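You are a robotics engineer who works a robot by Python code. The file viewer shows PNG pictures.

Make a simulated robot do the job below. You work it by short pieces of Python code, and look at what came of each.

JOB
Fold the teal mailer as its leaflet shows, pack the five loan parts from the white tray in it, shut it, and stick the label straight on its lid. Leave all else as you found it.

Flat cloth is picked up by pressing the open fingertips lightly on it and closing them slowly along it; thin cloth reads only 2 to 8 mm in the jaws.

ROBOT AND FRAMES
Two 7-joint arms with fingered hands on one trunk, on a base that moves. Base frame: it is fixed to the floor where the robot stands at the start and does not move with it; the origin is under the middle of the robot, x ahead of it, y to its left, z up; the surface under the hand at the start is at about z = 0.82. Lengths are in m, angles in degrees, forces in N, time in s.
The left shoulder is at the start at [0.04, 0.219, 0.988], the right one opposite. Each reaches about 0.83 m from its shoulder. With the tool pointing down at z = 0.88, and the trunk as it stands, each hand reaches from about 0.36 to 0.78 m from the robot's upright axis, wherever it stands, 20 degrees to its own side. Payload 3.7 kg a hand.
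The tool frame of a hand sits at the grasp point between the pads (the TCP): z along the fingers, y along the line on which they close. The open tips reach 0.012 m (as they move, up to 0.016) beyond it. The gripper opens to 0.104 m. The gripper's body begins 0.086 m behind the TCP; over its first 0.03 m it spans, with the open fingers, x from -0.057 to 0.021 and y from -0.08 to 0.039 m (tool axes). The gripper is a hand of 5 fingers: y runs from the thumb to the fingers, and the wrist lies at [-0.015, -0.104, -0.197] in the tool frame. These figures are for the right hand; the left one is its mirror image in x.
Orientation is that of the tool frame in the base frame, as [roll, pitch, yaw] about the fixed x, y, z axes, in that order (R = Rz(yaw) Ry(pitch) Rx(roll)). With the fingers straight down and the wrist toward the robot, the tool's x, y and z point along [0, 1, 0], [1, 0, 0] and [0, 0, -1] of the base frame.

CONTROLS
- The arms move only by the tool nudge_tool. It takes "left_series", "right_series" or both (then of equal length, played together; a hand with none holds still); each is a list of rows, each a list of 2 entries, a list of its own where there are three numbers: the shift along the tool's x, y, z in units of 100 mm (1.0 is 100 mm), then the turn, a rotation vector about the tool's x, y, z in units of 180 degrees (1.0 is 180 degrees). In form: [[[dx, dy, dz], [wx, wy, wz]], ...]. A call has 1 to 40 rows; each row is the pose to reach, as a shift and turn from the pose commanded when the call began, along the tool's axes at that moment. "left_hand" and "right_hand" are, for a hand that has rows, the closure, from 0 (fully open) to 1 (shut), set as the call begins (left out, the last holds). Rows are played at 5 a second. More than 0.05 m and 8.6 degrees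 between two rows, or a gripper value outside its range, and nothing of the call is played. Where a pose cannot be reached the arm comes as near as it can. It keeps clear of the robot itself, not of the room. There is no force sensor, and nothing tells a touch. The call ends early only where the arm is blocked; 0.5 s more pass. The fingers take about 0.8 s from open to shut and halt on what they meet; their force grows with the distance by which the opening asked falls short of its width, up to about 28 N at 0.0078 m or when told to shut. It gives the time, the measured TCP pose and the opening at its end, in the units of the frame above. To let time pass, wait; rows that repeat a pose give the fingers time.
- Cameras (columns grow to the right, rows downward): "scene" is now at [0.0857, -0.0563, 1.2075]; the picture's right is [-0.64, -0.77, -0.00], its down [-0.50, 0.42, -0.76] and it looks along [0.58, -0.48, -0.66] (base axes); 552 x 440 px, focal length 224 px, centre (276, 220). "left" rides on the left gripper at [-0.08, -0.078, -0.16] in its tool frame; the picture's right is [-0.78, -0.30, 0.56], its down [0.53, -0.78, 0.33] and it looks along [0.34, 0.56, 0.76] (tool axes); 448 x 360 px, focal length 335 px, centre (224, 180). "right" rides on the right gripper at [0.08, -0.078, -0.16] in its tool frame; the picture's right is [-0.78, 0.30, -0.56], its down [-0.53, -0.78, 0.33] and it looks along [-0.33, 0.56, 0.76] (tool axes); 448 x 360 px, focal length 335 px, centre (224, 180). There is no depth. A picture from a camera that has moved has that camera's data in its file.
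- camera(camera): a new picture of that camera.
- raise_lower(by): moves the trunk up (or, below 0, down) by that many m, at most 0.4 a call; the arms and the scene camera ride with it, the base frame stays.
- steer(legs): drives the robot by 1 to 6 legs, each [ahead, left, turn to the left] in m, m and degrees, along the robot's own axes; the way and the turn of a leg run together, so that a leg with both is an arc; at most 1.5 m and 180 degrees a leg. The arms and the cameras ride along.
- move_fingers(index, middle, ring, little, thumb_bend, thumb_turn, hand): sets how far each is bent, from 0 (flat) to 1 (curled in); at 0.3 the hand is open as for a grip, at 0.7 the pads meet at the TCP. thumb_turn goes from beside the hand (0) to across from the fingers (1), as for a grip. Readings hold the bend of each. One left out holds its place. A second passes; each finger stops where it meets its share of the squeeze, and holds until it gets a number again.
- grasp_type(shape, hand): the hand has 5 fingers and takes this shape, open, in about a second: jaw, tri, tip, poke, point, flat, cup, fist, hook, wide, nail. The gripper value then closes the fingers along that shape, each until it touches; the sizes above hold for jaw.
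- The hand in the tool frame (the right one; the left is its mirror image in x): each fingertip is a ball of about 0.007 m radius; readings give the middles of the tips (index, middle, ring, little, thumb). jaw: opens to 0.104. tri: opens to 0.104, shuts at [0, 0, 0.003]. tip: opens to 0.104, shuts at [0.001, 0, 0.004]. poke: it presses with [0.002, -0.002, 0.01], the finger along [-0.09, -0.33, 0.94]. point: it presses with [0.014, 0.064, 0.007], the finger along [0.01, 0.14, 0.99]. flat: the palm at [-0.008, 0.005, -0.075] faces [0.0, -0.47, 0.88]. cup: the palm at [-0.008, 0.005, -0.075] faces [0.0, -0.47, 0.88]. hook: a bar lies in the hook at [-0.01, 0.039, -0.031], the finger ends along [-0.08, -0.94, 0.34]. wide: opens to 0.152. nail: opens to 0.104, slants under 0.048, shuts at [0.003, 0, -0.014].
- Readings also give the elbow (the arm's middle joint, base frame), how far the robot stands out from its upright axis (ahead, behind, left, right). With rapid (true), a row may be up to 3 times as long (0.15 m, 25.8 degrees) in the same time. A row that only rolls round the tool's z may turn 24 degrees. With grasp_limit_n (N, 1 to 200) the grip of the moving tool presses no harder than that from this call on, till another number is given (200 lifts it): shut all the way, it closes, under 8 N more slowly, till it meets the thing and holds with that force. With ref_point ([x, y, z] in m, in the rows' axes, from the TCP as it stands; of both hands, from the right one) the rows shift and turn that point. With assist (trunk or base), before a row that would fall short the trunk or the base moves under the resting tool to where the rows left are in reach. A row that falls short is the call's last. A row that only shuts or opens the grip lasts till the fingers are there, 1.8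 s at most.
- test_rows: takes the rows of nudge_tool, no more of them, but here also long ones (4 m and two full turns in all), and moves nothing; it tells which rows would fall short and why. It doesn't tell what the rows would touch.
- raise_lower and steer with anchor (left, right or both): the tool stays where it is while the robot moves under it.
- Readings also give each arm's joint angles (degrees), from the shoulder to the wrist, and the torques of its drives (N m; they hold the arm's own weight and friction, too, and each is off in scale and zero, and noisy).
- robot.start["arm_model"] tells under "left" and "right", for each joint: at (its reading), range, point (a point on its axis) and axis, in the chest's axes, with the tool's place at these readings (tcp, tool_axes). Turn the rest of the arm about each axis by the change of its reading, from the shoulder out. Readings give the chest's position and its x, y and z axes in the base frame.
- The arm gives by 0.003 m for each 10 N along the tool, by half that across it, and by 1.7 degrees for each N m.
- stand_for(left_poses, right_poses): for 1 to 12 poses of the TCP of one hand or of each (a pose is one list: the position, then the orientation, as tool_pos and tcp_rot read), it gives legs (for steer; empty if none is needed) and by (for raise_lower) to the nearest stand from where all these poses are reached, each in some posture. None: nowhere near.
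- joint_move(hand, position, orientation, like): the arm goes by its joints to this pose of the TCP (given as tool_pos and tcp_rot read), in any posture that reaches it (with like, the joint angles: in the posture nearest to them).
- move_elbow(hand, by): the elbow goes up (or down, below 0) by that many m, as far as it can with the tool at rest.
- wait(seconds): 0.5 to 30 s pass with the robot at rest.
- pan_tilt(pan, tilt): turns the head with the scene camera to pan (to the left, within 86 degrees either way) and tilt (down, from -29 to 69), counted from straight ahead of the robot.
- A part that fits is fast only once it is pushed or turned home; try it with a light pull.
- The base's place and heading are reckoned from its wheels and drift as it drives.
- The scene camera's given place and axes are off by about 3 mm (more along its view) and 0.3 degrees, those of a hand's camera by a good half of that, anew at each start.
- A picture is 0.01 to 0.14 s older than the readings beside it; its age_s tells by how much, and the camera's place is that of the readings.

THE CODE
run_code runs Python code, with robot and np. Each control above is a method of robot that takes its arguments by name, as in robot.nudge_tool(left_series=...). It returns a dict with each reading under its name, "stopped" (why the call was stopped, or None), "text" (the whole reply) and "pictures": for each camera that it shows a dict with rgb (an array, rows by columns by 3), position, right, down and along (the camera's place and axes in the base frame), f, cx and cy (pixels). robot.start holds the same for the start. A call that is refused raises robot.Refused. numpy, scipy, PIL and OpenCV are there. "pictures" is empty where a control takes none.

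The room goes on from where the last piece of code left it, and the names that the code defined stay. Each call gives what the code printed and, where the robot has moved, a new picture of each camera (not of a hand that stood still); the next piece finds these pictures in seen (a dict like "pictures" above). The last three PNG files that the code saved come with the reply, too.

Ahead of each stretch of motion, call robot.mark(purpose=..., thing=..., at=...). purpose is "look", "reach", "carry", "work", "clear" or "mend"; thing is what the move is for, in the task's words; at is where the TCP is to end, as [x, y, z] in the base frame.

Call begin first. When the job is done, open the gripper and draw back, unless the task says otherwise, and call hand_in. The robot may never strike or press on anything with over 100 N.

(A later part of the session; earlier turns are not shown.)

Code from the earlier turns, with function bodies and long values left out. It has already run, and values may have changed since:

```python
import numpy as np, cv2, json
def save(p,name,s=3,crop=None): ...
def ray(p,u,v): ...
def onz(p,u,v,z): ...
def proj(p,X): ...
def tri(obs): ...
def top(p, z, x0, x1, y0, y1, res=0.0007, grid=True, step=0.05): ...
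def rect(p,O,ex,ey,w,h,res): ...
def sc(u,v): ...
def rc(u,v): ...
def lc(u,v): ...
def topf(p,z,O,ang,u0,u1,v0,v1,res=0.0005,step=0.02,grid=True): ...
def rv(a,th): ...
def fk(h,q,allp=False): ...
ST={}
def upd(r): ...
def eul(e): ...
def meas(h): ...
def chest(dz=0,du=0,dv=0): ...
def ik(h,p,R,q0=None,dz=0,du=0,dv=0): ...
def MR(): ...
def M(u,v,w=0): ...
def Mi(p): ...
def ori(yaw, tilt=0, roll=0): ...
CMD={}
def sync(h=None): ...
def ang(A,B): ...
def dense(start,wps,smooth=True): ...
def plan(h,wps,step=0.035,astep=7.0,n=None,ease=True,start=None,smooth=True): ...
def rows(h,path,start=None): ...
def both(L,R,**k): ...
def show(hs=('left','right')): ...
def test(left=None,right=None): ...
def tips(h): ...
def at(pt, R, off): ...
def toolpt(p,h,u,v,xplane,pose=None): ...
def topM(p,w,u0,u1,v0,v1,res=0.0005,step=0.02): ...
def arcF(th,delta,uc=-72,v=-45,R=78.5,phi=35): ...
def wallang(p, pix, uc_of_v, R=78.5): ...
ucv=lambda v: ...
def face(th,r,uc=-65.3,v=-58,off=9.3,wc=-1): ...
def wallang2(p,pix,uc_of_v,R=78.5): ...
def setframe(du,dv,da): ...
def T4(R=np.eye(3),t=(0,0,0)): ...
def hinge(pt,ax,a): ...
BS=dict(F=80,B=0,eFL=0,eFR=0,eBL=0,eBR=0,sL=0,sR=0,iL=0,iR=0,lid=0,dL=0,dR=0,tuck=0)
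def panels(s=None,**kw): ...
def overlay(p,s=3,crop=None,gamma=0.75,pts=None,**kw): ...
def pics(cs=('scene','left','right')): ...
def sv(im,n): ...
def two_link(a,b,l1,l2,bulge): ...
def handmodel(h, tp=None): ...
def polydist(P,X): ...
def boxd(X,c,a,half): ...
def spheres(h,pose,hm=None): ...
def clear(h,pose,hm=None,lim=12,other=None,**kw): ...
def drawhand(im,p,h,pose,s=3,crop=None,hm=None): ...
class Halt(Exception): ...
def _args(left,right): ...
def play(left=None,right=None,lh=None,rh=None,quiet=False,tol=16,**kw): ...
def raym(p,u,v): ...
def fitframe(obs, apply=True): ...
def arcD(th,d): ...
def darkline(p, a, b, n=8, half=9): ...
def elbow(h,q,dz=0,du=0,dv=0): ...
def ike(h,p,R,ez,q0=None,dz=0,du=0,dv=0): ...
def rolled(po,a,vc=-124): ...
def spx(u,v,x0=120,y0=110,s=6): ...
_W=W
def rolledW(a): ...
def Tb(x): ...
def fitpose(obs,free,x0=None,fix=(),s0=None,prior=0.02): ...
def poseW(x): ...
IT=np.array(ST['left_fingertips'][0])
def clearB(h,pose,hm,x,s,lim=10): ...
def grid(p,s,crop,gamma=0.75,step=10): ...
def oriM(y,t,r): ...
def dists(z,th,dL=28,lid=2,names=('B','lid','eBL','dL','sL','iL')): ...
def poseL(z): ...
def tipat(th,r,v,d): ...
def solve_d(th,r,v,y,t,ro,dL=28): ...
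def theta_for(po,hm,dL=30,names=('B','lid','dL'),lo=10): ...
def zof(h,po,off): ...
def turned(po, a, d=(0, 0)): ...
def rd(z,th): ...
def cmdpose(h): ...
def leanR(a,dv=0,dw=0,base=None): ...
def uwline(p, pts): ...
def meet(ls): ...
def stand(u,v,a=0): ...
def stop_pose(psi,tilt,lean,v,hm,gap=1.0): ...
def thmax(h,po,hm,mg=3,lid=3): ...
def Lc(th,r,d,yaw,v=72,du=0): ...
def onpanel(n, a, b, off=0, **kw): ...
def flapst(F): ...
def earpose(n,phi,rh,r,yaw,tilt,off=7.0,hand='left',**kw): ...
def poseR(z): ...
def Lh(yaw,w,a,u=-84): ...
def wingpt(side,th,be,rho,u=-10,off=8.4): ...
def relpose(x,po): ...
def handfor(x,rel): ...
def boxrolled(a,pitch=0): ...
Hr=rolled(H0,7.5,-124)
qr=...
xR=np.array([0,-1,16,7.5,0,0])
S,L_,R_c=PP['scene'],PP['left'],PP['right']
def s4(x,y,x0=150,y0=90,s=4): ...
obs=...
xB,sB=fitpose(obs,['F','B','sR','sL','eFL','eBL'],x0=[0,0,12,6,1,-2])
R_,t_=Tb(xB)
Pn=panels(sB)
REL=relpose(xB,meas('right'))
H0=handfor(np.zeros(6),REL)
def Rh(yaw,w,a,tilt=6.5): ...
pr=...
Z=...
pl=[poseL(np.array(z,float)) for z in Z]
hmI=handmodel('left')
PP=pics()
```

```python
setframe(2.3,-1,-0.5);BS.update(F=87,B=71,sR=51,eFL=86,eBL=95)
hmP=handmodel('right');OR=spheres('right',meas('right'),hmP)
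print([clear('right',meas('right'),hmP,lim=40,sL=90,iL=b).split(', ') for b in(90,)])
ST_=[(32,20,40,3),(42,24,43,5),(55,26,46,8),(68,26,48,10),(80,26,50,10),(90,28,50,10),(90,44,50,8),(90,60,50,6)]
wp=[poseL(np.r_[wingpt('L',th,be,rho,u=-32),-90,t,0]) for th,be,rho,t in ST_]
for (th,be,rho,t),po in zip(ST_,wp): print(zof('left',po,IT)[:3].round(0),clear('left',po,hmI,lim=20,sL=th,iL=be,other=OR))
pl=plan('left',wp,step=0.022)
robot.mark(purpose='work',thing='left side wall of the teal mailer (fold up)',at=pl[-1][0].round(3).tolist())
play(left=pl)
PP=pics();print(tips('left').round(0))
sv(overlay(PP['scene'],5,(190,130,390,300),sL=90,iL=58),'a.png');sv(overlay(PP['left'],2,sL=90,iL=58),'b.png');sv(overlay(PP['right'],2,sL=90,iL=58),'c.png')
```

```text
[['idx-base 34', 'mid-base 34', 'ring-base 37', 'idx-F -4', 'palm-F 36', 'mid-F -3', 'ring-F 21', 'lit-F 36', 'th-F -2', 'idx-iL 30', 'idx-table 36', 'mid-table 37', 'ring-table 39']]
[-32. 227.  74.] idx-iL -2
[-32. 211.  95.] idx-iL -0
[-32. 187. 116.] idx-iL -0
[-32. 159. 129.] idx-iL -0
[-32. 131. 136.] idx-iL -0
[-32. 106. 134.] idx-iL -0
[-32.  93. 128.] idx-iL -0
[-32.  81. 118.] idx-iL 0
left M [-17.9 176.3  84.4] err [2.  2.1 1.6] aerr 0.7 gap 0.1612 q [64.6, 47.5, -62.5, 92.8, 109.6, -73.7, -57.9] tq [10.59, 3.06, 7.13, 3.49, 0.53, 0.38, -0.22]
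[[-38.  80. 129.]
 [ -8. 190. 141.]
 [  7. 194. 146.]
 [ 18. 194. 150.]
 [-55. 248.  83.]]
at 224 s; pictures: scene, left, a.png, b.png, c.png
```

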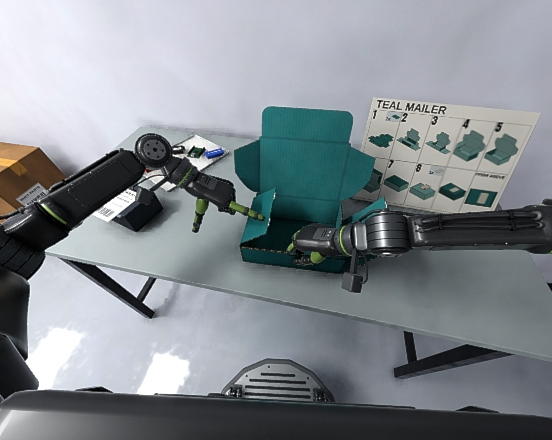

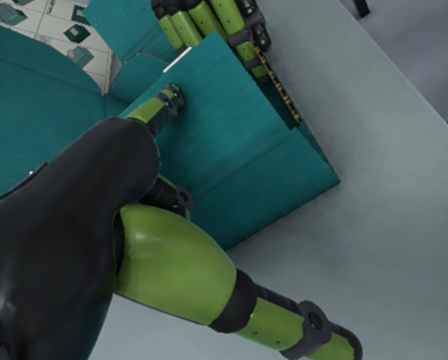

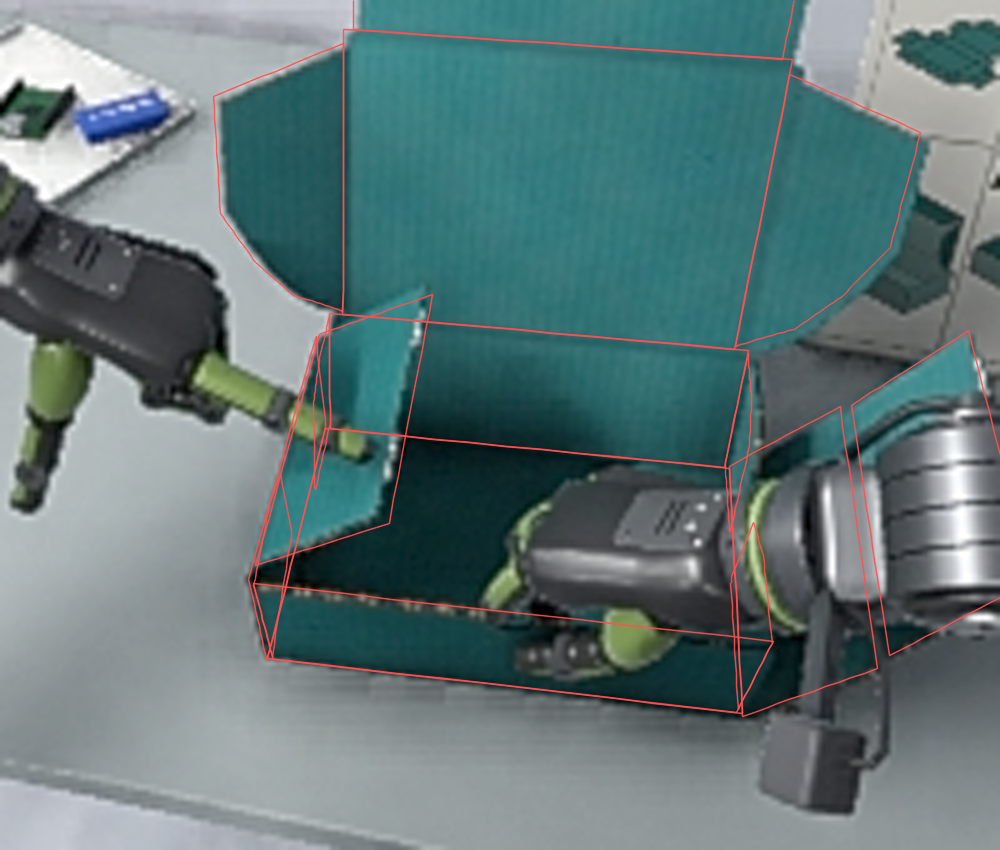

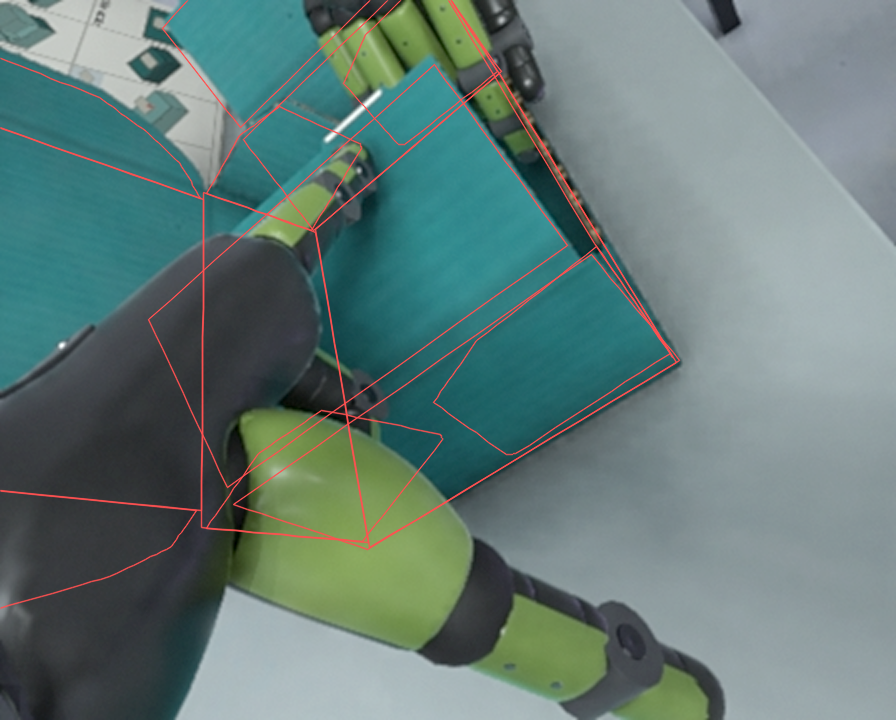

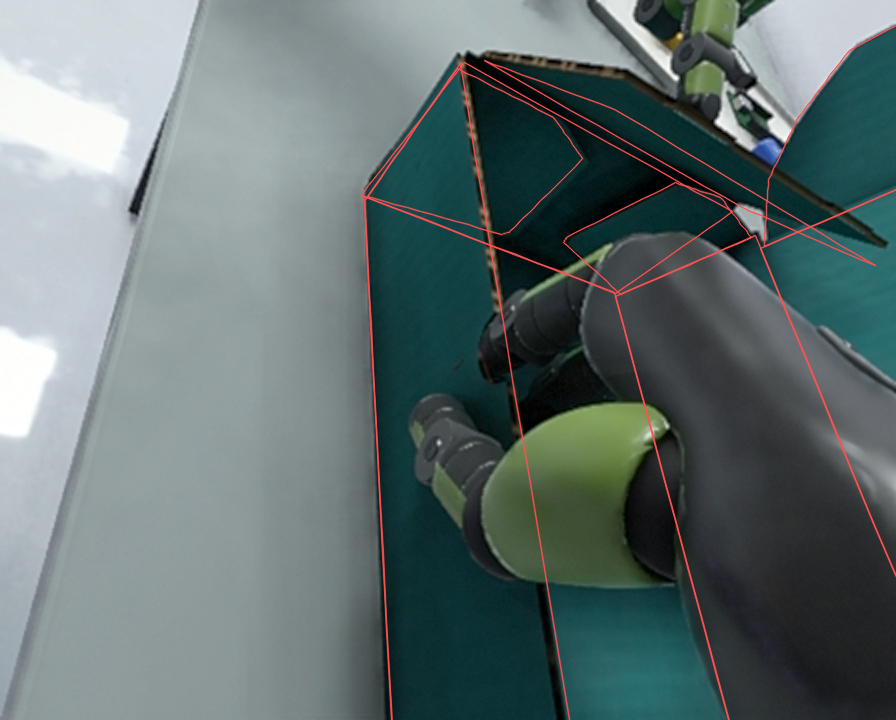

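```python
def wtips(c,h):
    y=0.076*(1-c)+0.007;z=np.interp(y,[0.007,0.03,0.05,0.059,0.083],[0.004,0.0055,0.0045,0.003,-0.0135])
    T=np.array([[0.006,y,z],[-0.011,y,z+0.0005],[-0.028,y+0.001,z-0.0035],[-0.043,y-0.002,z-0.019],[0,-y-0.001,z-0.002]])
    return T*[-1 if h=='left' else 1,1,1]
HW={}
def hmw(c,h):
    k=(round(c,2),h)
    if k not in HW: HW[k]=handmodel(h,wtips(c,h))
    return HW[k]
def rollpose(side,th,be,rho,tilt,c,u0=-26,off=7.0):
    h='left' if side=='L' else 'right';T=wtips(c,h);f=T[1].copy();f[0]=0
    return at(M(*wingpt(side,th,be,rho,u=u0,off=off)),ori(-90 if side=='L' else 90,tilt,0),f)
def thumb(po,c,h): return Mi(po[0]+po[1]@wtips(c,h)[4])
RS=[(53,20,45,32,.58,22),(58,24,45,32,.58,7),(72,30,46,34,.58,7),(86,38,47,35,.58,7),(90,60,47,36,.58,7),(90,80,48,33,.58,7),(90,97,51,27,.58,7),(90,112,53,20,.58,7),
    (90,112,45,14,.70,7),(90,128,49,8,.70,7),(90,145,52,-4,.70,7),(90,180,46,0,1.0,8.4)]
q=None
for th,be,rho,t,c,off in RS:
    po=rollpose('L',th,be,rho,t,c,off=off);q,e,_=ik('left',*po,q)
    print(th,be,'tcp',Mi(po[0])[1:].round(0),'f',wingpt('L',th,be,rho,off=off)[1:].round(0),'th',thumb(po,c,'left')[1:].round(0),round(e),q.round(0),'|',clear('left',po,hmw(c,'left'),lim=9,sL=th,iL=be,B=71 if be<90 else 86,other=OR))
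```

```text
53 20 tcp [244.  91.] f [208. 107.] th [276.  67.] 0 [ 50.  53. -48.  78. 134. -81. -84.] | 
58 24 tcp [217. 102.] f [181. 118.] th [249.  78.] 0 [ 51.  52. -49.  82. 133. -78. -80.] | idx-iL -1, mid-iL -3, ring-iL -0, lit-iL 9
72 30 tcp [181. 112.] f [146. 129.] th [213.  87.] 0 [ 51.  50. -49.  86. 133. -73. -77.] | idx-iL -1, mid-iL -1, ring-iL 1
86 38 tcp [142. 111.] f [107. 129.] th [173.  86.] 0 [ 50.  47. -50.  89. 131. -68. -74.] | idx-iL -0, mid-iL -1, ring-iL 2
90 60 tcp [118.  97.] f [ 83. 115.] th [149.  71.] 0 [ 49.  45. -51.  90. 130. -65. -75.] | idx-iL -0, mid-iL -1, ring-iL 3
90 80 tcp [109.  83.] f [ 73. 100.] th [141.  59.] 0 [ 50.  44. -54.  90. 127. -64. -73.] | th-eFL 7, th-sL 8, idx-iL -0, mid-iL -1, ring-iL 3
90 97 tcp [104.  72.] f [67. 85.] th [139.  51.] 0 [ 53.  43. -57.  92. 121. -63. -68.] | th-eFL 4, th-sL 5, idx-iL -0, mid-iL -1, ring-iL 3
90 112 tcp [105.  62.] f [66. 70.] th [141.  45.] 0 [ 56.  43. -61.  93. 114. -63. -62.] | th-eFL 7, th-sL 8, idx-iL -1, mid-iL -1, ring-iL 3
90 112 tcp [104.  72.] f [74. 73.] th [133.  61.] 0 [ 61.  42. -63.  95. 109. -65. -55.] | th-eFL -1, th-sL 0, idx-iL -0, mid-iL -1, ring-iL 3
90 128 tcp [105.  60.] f [75. 58.] th [135.  52.] 0 [ 63.  41. -66.  96. 104. -66. -51.] | th-eFL 1, th-sL 2, idx-iL -1, mid-iL -1, ring-iL 3
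90 145 tcp [111.  51.] f [82. 43.] th [142.  50.] 0 [ 69.  38. -72.  97.  95. -71. -42.] | th-eFL 8, th-sL 9, idx-iL -1, mid-iL -1, ring-iL 2
90 180 tcp [116.  38.] f [109.  33.] th [124.  36.] 0 [ 65.  39. -70.  96.  98. -68. -47.] | idx-eFL 8, th-eFL -8, ring-eBL 1, lit-eBL -3, idx-sL 8, mid-sL 7, ring-sL 9, lit-sL 6, th-sL -9, idx-iL 1, mid-iL 0, ring-iL 2, lit-iL -1, th-iL -3
at 224 s; pictures: none, as the robot has not moved
```

```python
ST_=[(90,40,50,7),(75,28,50,8),(58,22,50,8),(46,16,48,8)]
pa=plan('left',[poseL(np.r_[wingpt('L',th,be,rho,u=-32),-90,t,0]) for th,be,rho,t in ST_],step=0.03,ease=False)
robot.mark(purpose='reach',thing='left inner wall of the teal mailer (pinch grip for rolling it over)',at=rollpose('L',53,20,45,32,.58,off=22)[0].round(3).tolist())
play(left=pa,quiet=True)
pb=plan('left',[rollpose('L',53,20,45,32,.58,off=22)],n=6)
play(left=pb,lh=0.58)
print(ST['left_bend'],np.array(ST['left_fingertips'])*1000,wtips(.58,'left')*1000)
PP=pics()
sv(overlay(PP['scene'],5,(170,130,390,300),sL=55,iL=22),'a.png');sv(overlay(PP['left'],2,sL=55,iL=22),'b.png');sv(overlay(PP['right'],2,sL=55,iL=22),'c.png')
```

```text
left M [-24.7 245.1  91.6] err [1.3 0.8 1. ] aerr 0.2 gap 0.0632 q [52.2, 54.2, -52.0, 77.3, 136.9, -80.4, -85.6] tq [10.39, 5.56, 7.17, 3.8, 1.1, 0.17, -0.17]
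[0.46, 0.46, 0.45, 0.46, 0.46, 1.0] [[ -5.8  38.9   3.7]
 [ 10.6  39.    3.8]
 [ 28.3  39.4   0.2]
 [ 42.9  41.  -12.3]
 [  0.1 -39.9   3.3]] [[ -6.     38.92    5.054]
 [ 11.     38.92    5.554]
 [ 28.     39.92    1.554]
 [ 43.     36.92  -13.946]
 [ -0.    -39.92    3.054]]
at 228 s; pictures: scene, left, a.png, b.png, c.png
```

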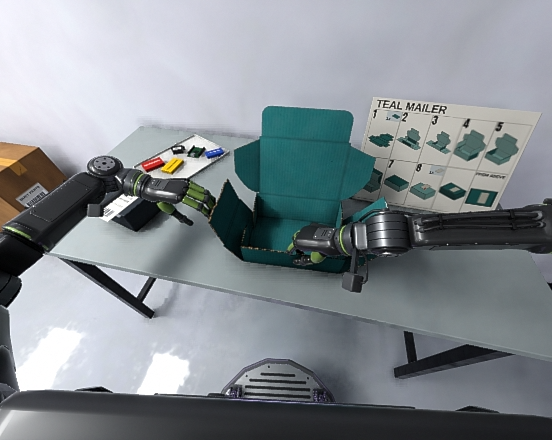

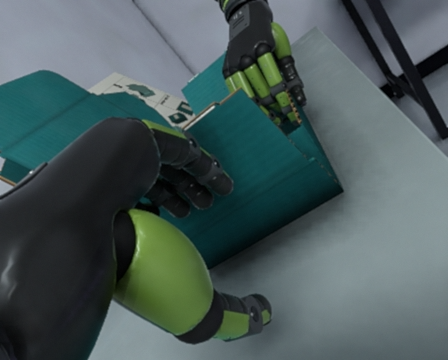

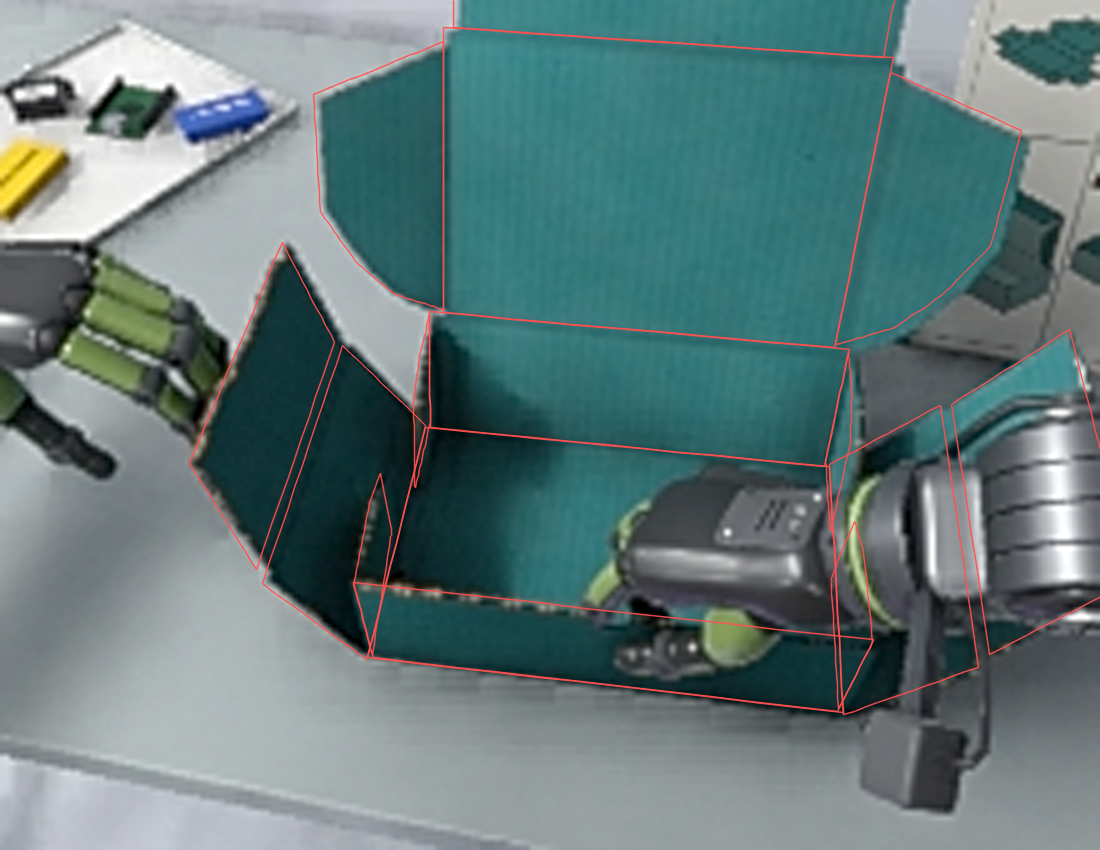

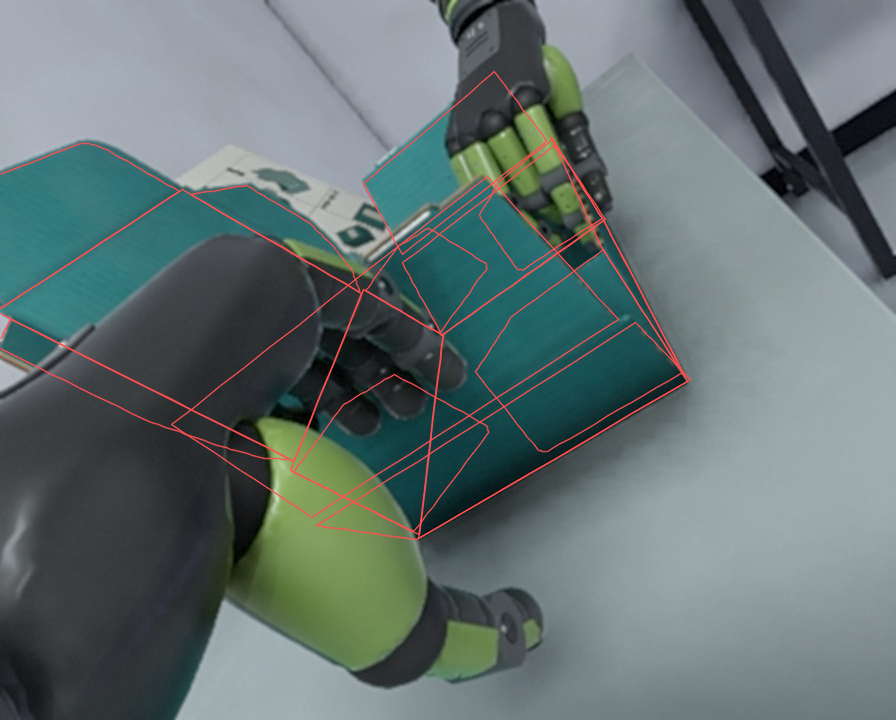

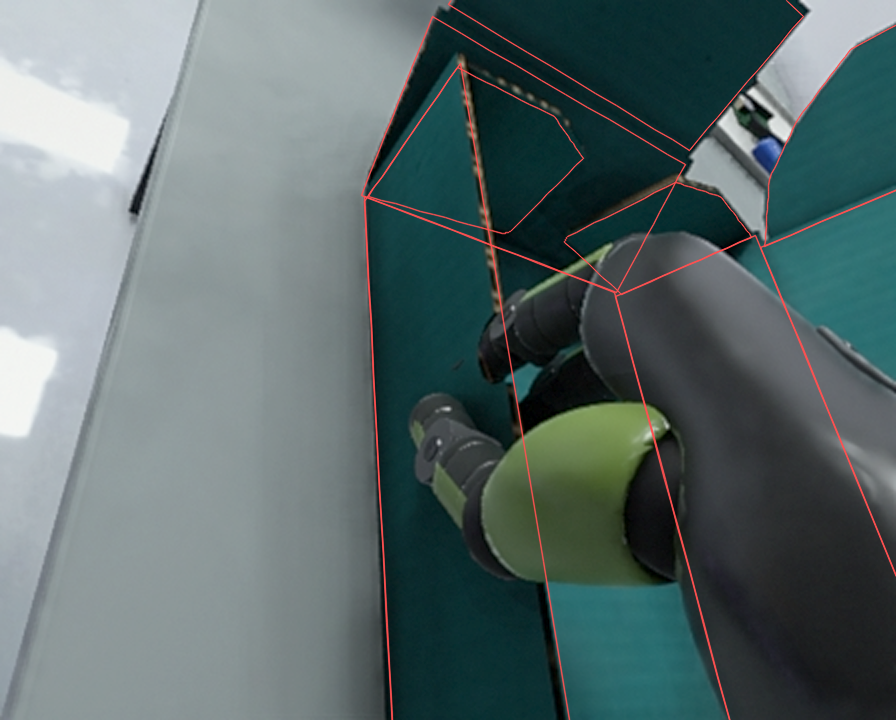

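```python
RS=[(58,24,45,32,.58,7),(72,30,46,34,.58,7),(86,38,47,35,.58,7),(90,60,47,36,.58,6),(90,80,49,34,.58,5.5),(90,96,52,29,.58,5.5),(90,109,55,22,.58,5.5)]
wp=[rollpose('L',th,be,rho,t,c,off=off) for th,be,rho,t,c,off in RS]
for po in wp: print(thumb(po,.58,'left')[1:].round(0))
pl=plan('left',wp,step=0.018,astep=5)
print(len(pl))
robot.mark(purpose='work',thing='left inner wall of the teal mailer (roll over the corner flaps)',at=pl[-1][0].round(3).tolist())
play(left=pl)
PP=pics();print(tips('left').round(0))
kw=dict(sL=90,iL=107,B=82)
sv(overlay(PP['scene'],5,(190,130,390,300),**kw),'a.png');sv(overlay(PP['left'],2,**kw),'b.png');sv(grid(PP['right'],3,(150,0,448,240),gamma=0.45,step=20),'c.png')
```

```text
[249.  78.]
[213.  87.]
[173.  86.]
[148.  70.]
[139.  57.]
[137.  48.]
[139.  44.]
13
left M [-24.  104.   73.4] err [ 2.   1.4 12.1] aerr 2.1 gap 0.0646 q [57.2, 44.3, -62.1, 92.5, 120.7, -60.9, -66.8] tq [3.56, 2.74, 0.16, 1.49, -2.27, -0.52, -0.35]
[[-30.  67.  86.]
 [-13.  65.  88.]
 [  4.  68.  90.]
 [ 19.  72. 102.]
 [-24. 139.  54.]]
at 231 s; pictures: scene, left, a.png, b.png, c.png
```

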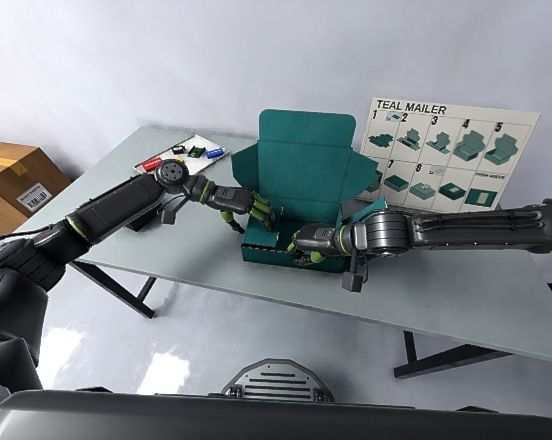

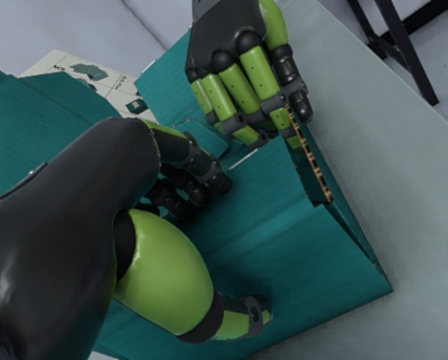

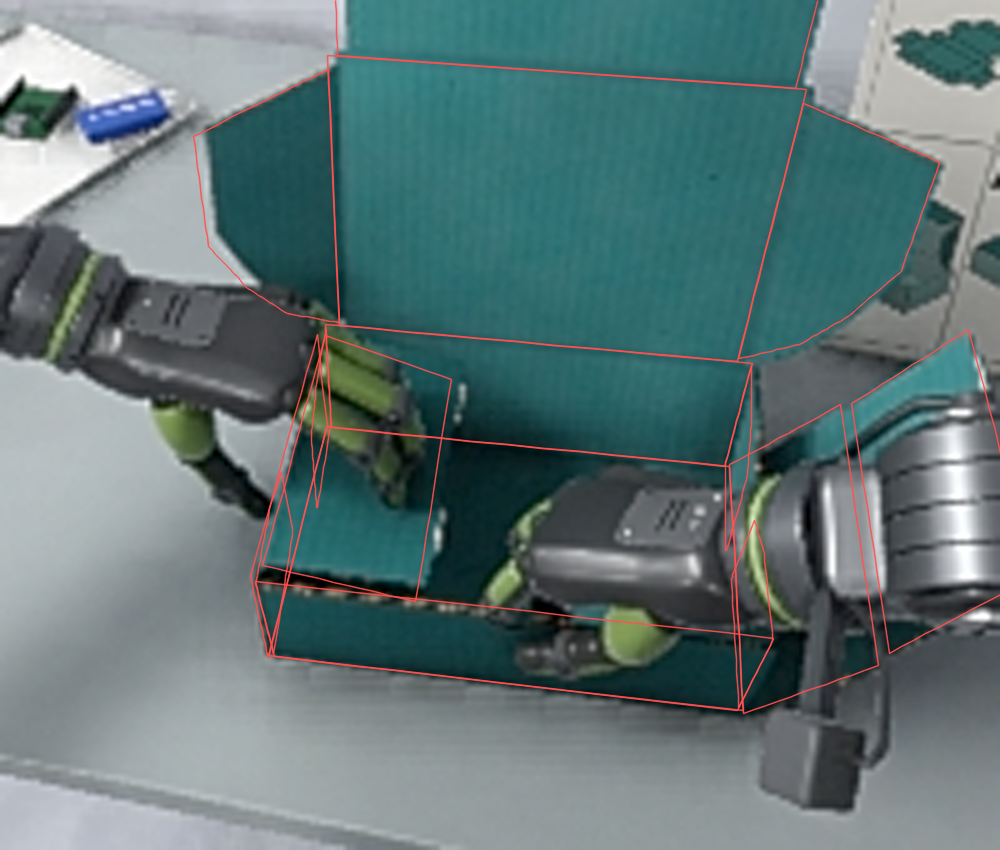

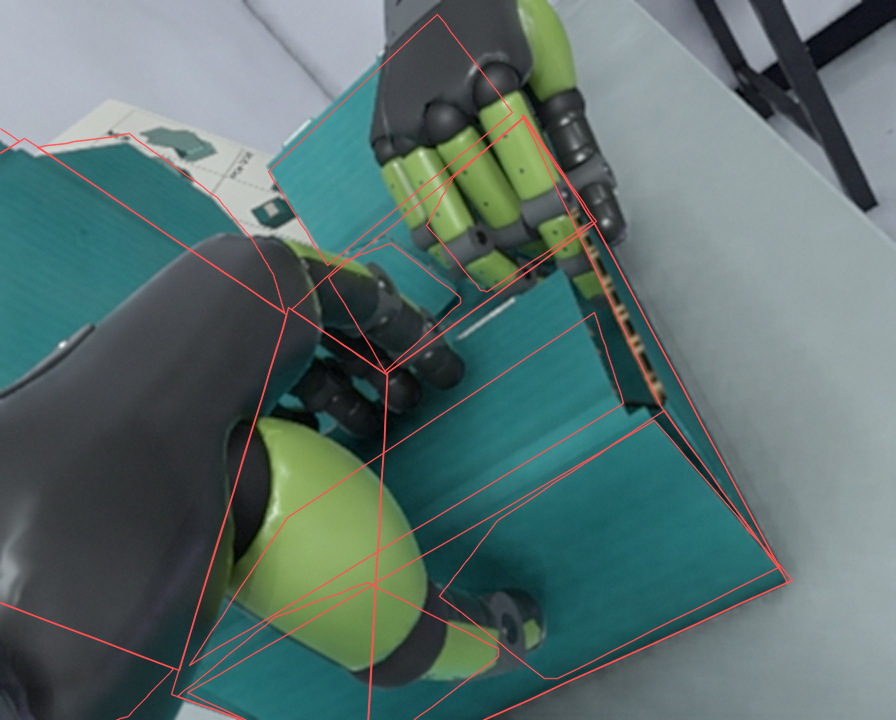

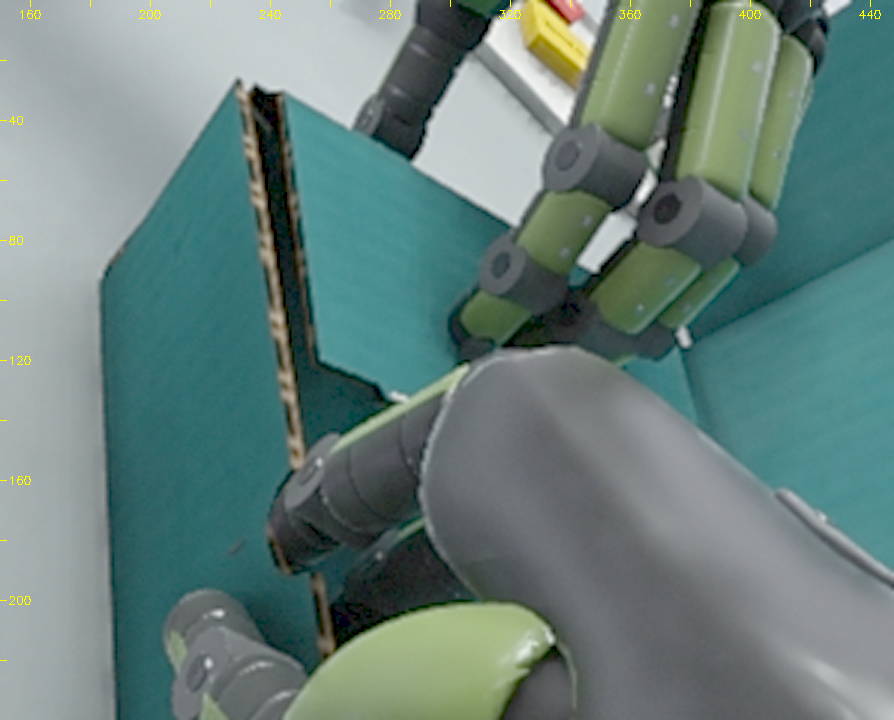

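```python
PP=pics()
print(PP.keys()); show()
sv(grid(PP['scene'],5,(170,130,390,310)),'a.png')
sv(grid(PP['left'],2,(0,0,448,360),step=20),'b.png')
sv(grid(PP['right'],2,(0,0,448,360),step=20),'c.png')
print(tips('left').round(0)); print(tips('right').round(0))
```

```text
dict_keys(['scene', 'left', 'right'])
left M [-24.  104.   73.4] err [ 2.   1.4 12.1] aerr 2.1 gap 0.0646 q [57.2, 44.3, -62.1, 92.5, 120.7, -60.9, -66.8] tq [3.56, 2.74, 0.16, 1.49, -2.27, -0.52, -0.35]
right M [-88.7 -26.2  44.5] err [ 2.1 -0.2  4.5] aerr 0.6 gap 0.0221 q [93.5, 48.2, -114.9, 127.7, 53.1, -29.9, 36.4] tq [8.73, -1.99, 3.48, 1.13, 0.21, 0.31, 0.01]
[[-30.  67.  86.]
 [-13.  65.  88.]
 [  4.  68.  90.]
 [ 19.  72. 102.]
 [-24. 139.  54.]]
[[-77.   9.  43.]
 [-79. -33.  43.]
 [-55. -16.  46.]
 [-40. -22.  58.]
 [-92. -12.  54.]]
at 231 s; pictures: a.png, b.png, c.png
```

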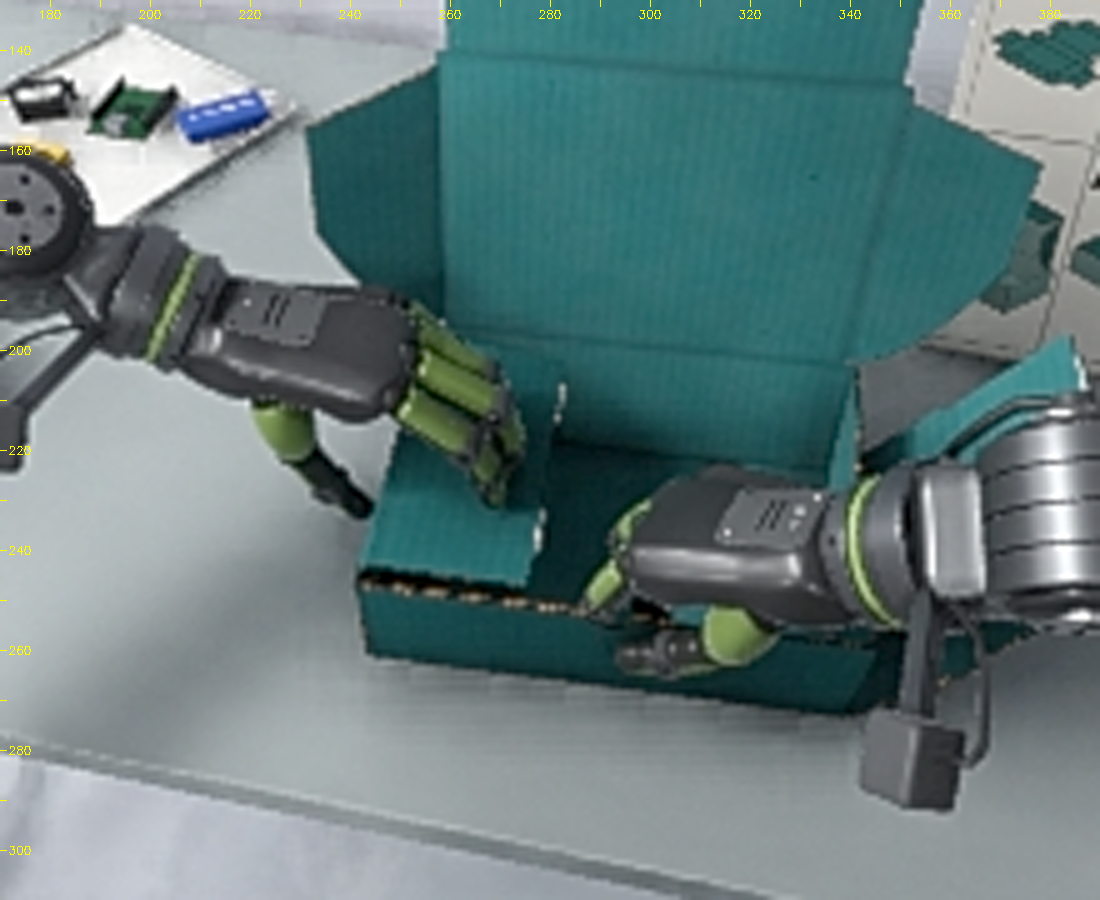

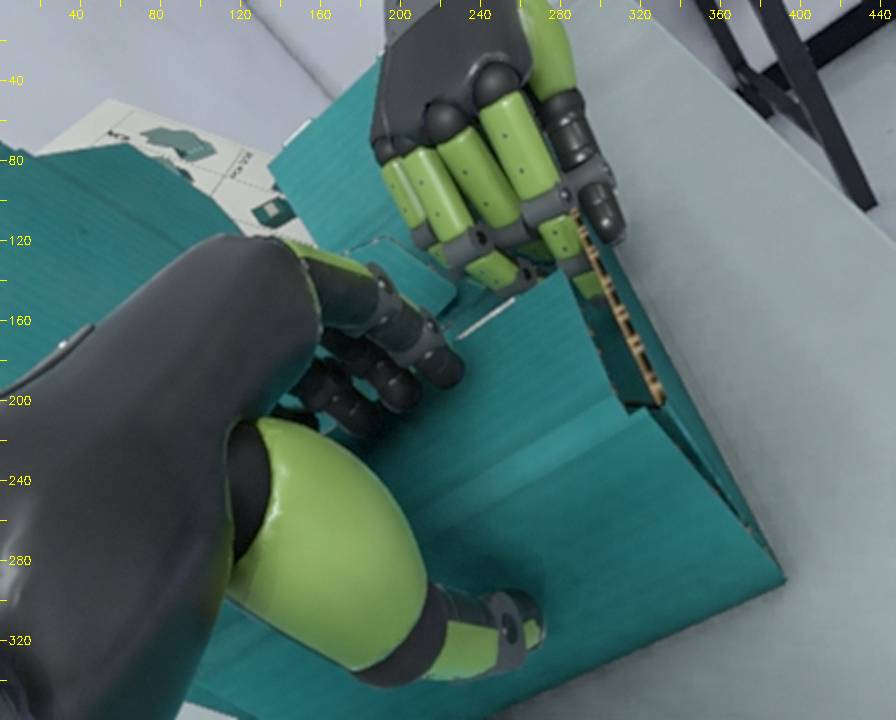

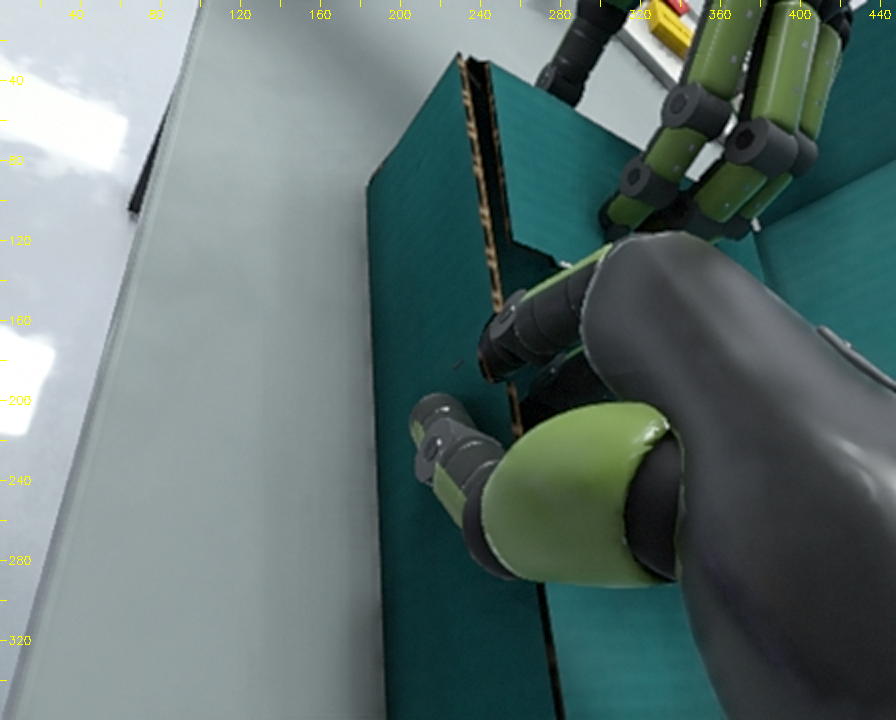

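```python
print(BS)
sv(overlay(PP['scene'],6,(220,100,390,280),sL=90,iL=91,B=82),'a.png')
sv(grid(PP['left'],6,(260,110,410,260),gamma=0.5),'b.png')
sv(grid(PP['right'],6,(215,15,345,175),gamma=0.45),'c.png')
print({k:ST[k] for k in ST if 'left' in k})
```

```text
{'F': 87, 'B': 71, 'eFL': 86, 'eFR': 91, 'eBL': 95, 'eBR': 94, 'sL': 0.0, 'sR': 51, 'iL': 0.0, 'iR': 8, 'lid': 0, 'dL': 30, 'dR': 2, 'tuck': 0.0}
{'left_tool_pos': [0.4083, -0.3658, 0.8934], 'left_tcp_rot': [156.0, -0.7, 1.2], 'left_finger_gap': 0.0646, 'left_shape': 'wide', 'left_bend': [0.45, 0.44, 0.45, 0.46, 0.46, 1.0], 'left_fingertips': [[-0.0058, 0.0389, 0.0037], [0.0115, 0.041, 0.0029], [0.0283, 0.0394, 0.0002], [0.0429, 0.041, -0.0123], [0.0001, -0.0399, 0.0033]], 'left_joint angles': [57.2, 44.3, -62.1, 92.5, 120.7, -60.9, -66.8], 'left_joint torques': [3.56, 2.74, 0.16, 1.49, -2.27, -0.52, -0.35], 'left_elbow': [0.1732, -0.0379, 1.0161], 'trunk travel left (down, up)': [-0.376, 0.095], "left joints allow a turn about the tool's z of": [130.0, -40.0], 'left hand out of reach, approached as far as the arm can': 'row 1 (row 1: the arm is stretched; short by 0.005 m and 0.0 degrees)', 'stopped in row 5 (left hand)': 'the arm was blocked; the commanded pose is now the measured one'}
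at 231 s; pictures: a.png, b.png, c.png
```

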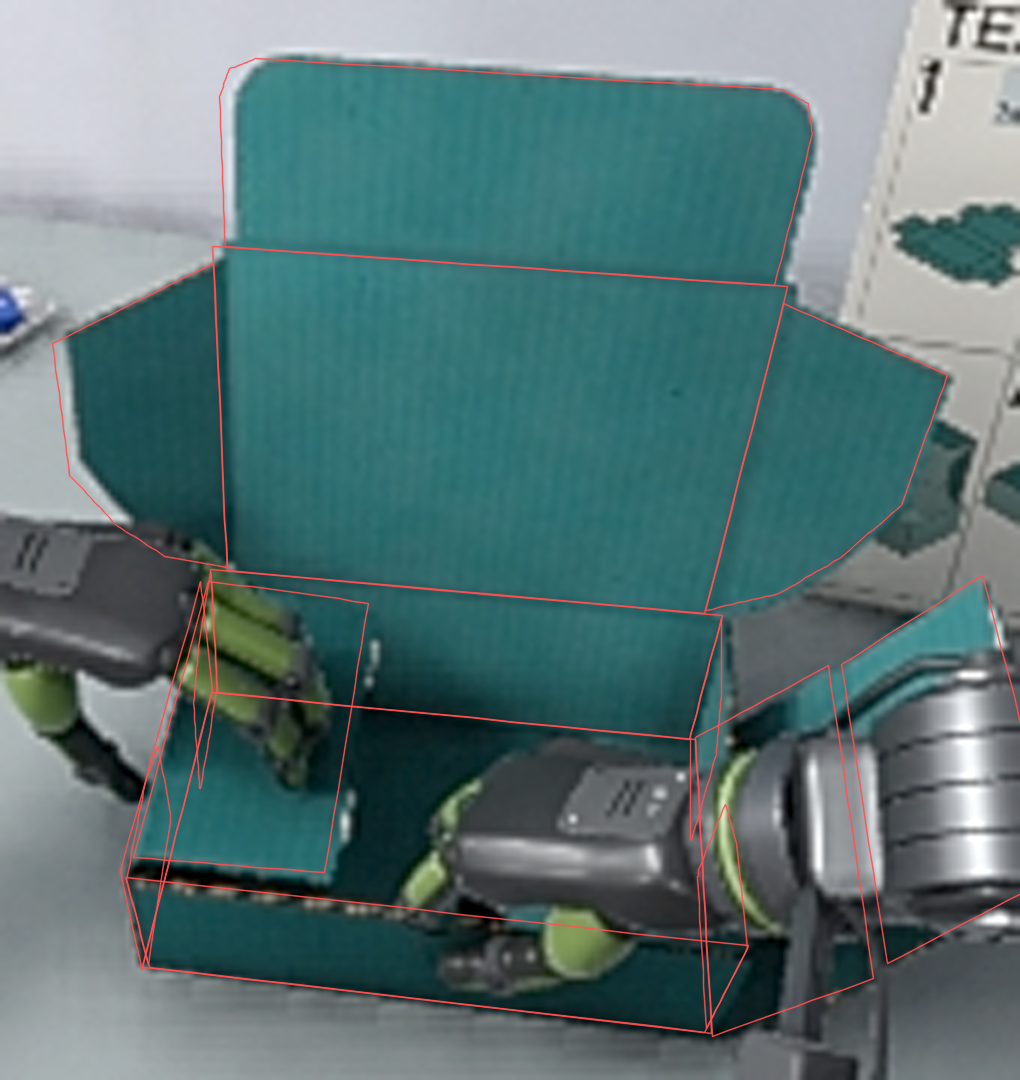

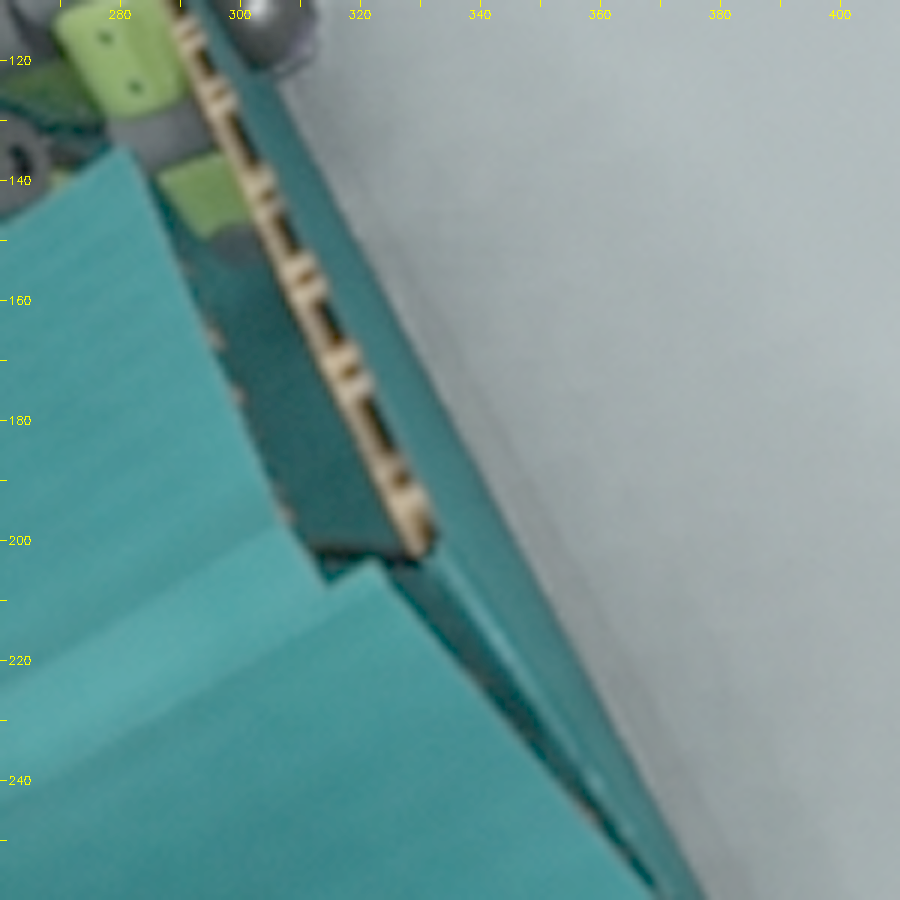

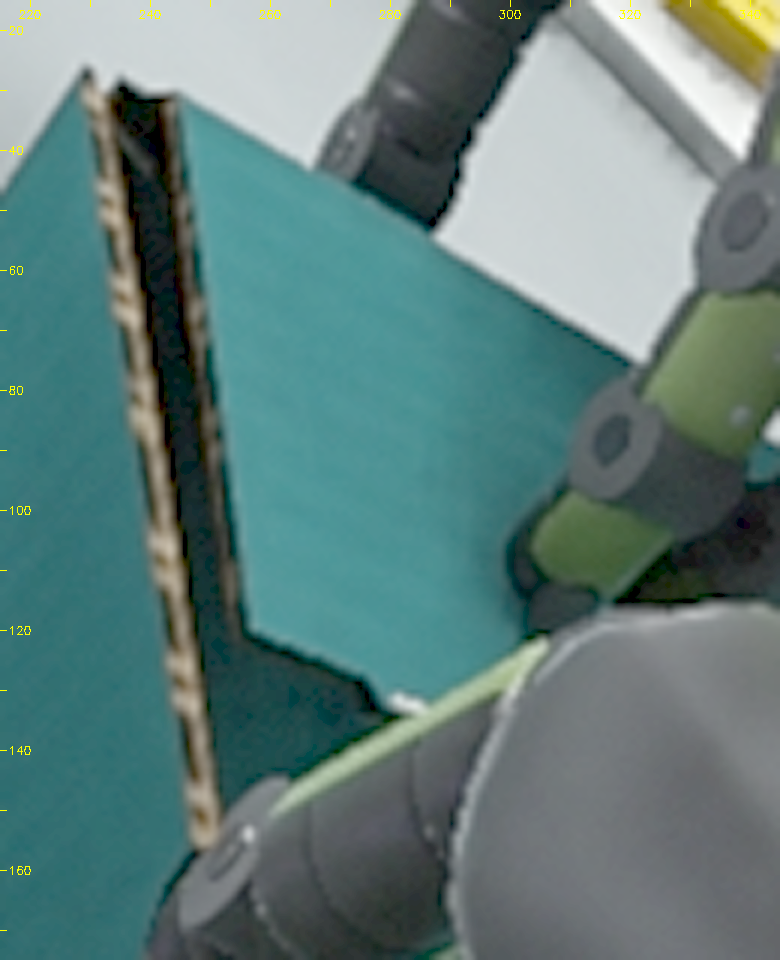

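```python
pl=PP['left'];pr=PP['right']
def onw(p,u,v,w):
    o,d=raym(p,u,v);return o+d*(w-o[2])/d[2]
for nm,(u,v) in dict(corner=(331,203),e1=(322,202.5),e2=(312.5,201.3),fw=(288,110),strip0=(322,203.5),strip1=(314.5,207.5),inner_c=(280.5,135),hinge2=(308,197)).items():
    print(nm,onw(pl,u,v,78).round(1))
print(Mi(pl['position']),Mi(pr['position']))
sv(overlay(pl,5,(240,100,420,300),gamma=0.6,sL=90,iL=91,B=82),'b.png')
sv(grid(pl,14,(295,180,350,225),gamma=0.5,step=5),'a.png')
sv(grid(pr,16,(222,20,262,70),gamma=0.35,step=5),'c.png')
```

```text
corner [-85.6 119.7  78. ]
e1 [-81.9 116.3  78. ]
e2 [-77.9 112.1  78. ]
fw [-86.6  14.6  78. ]
strip0 [-81.7 116.9  78. ]
strip1 [-77.7 116.7  78. ]
inner_c [-74.9  38.5  78. ]
hinge2 [-76.7 107.6  78. ]
[-106.09066008  238.39727944  188.        ] [-195.89169308  -88.0879185   194.6       ]
at 231 s; pictures: b.png, a.png, c.png
```

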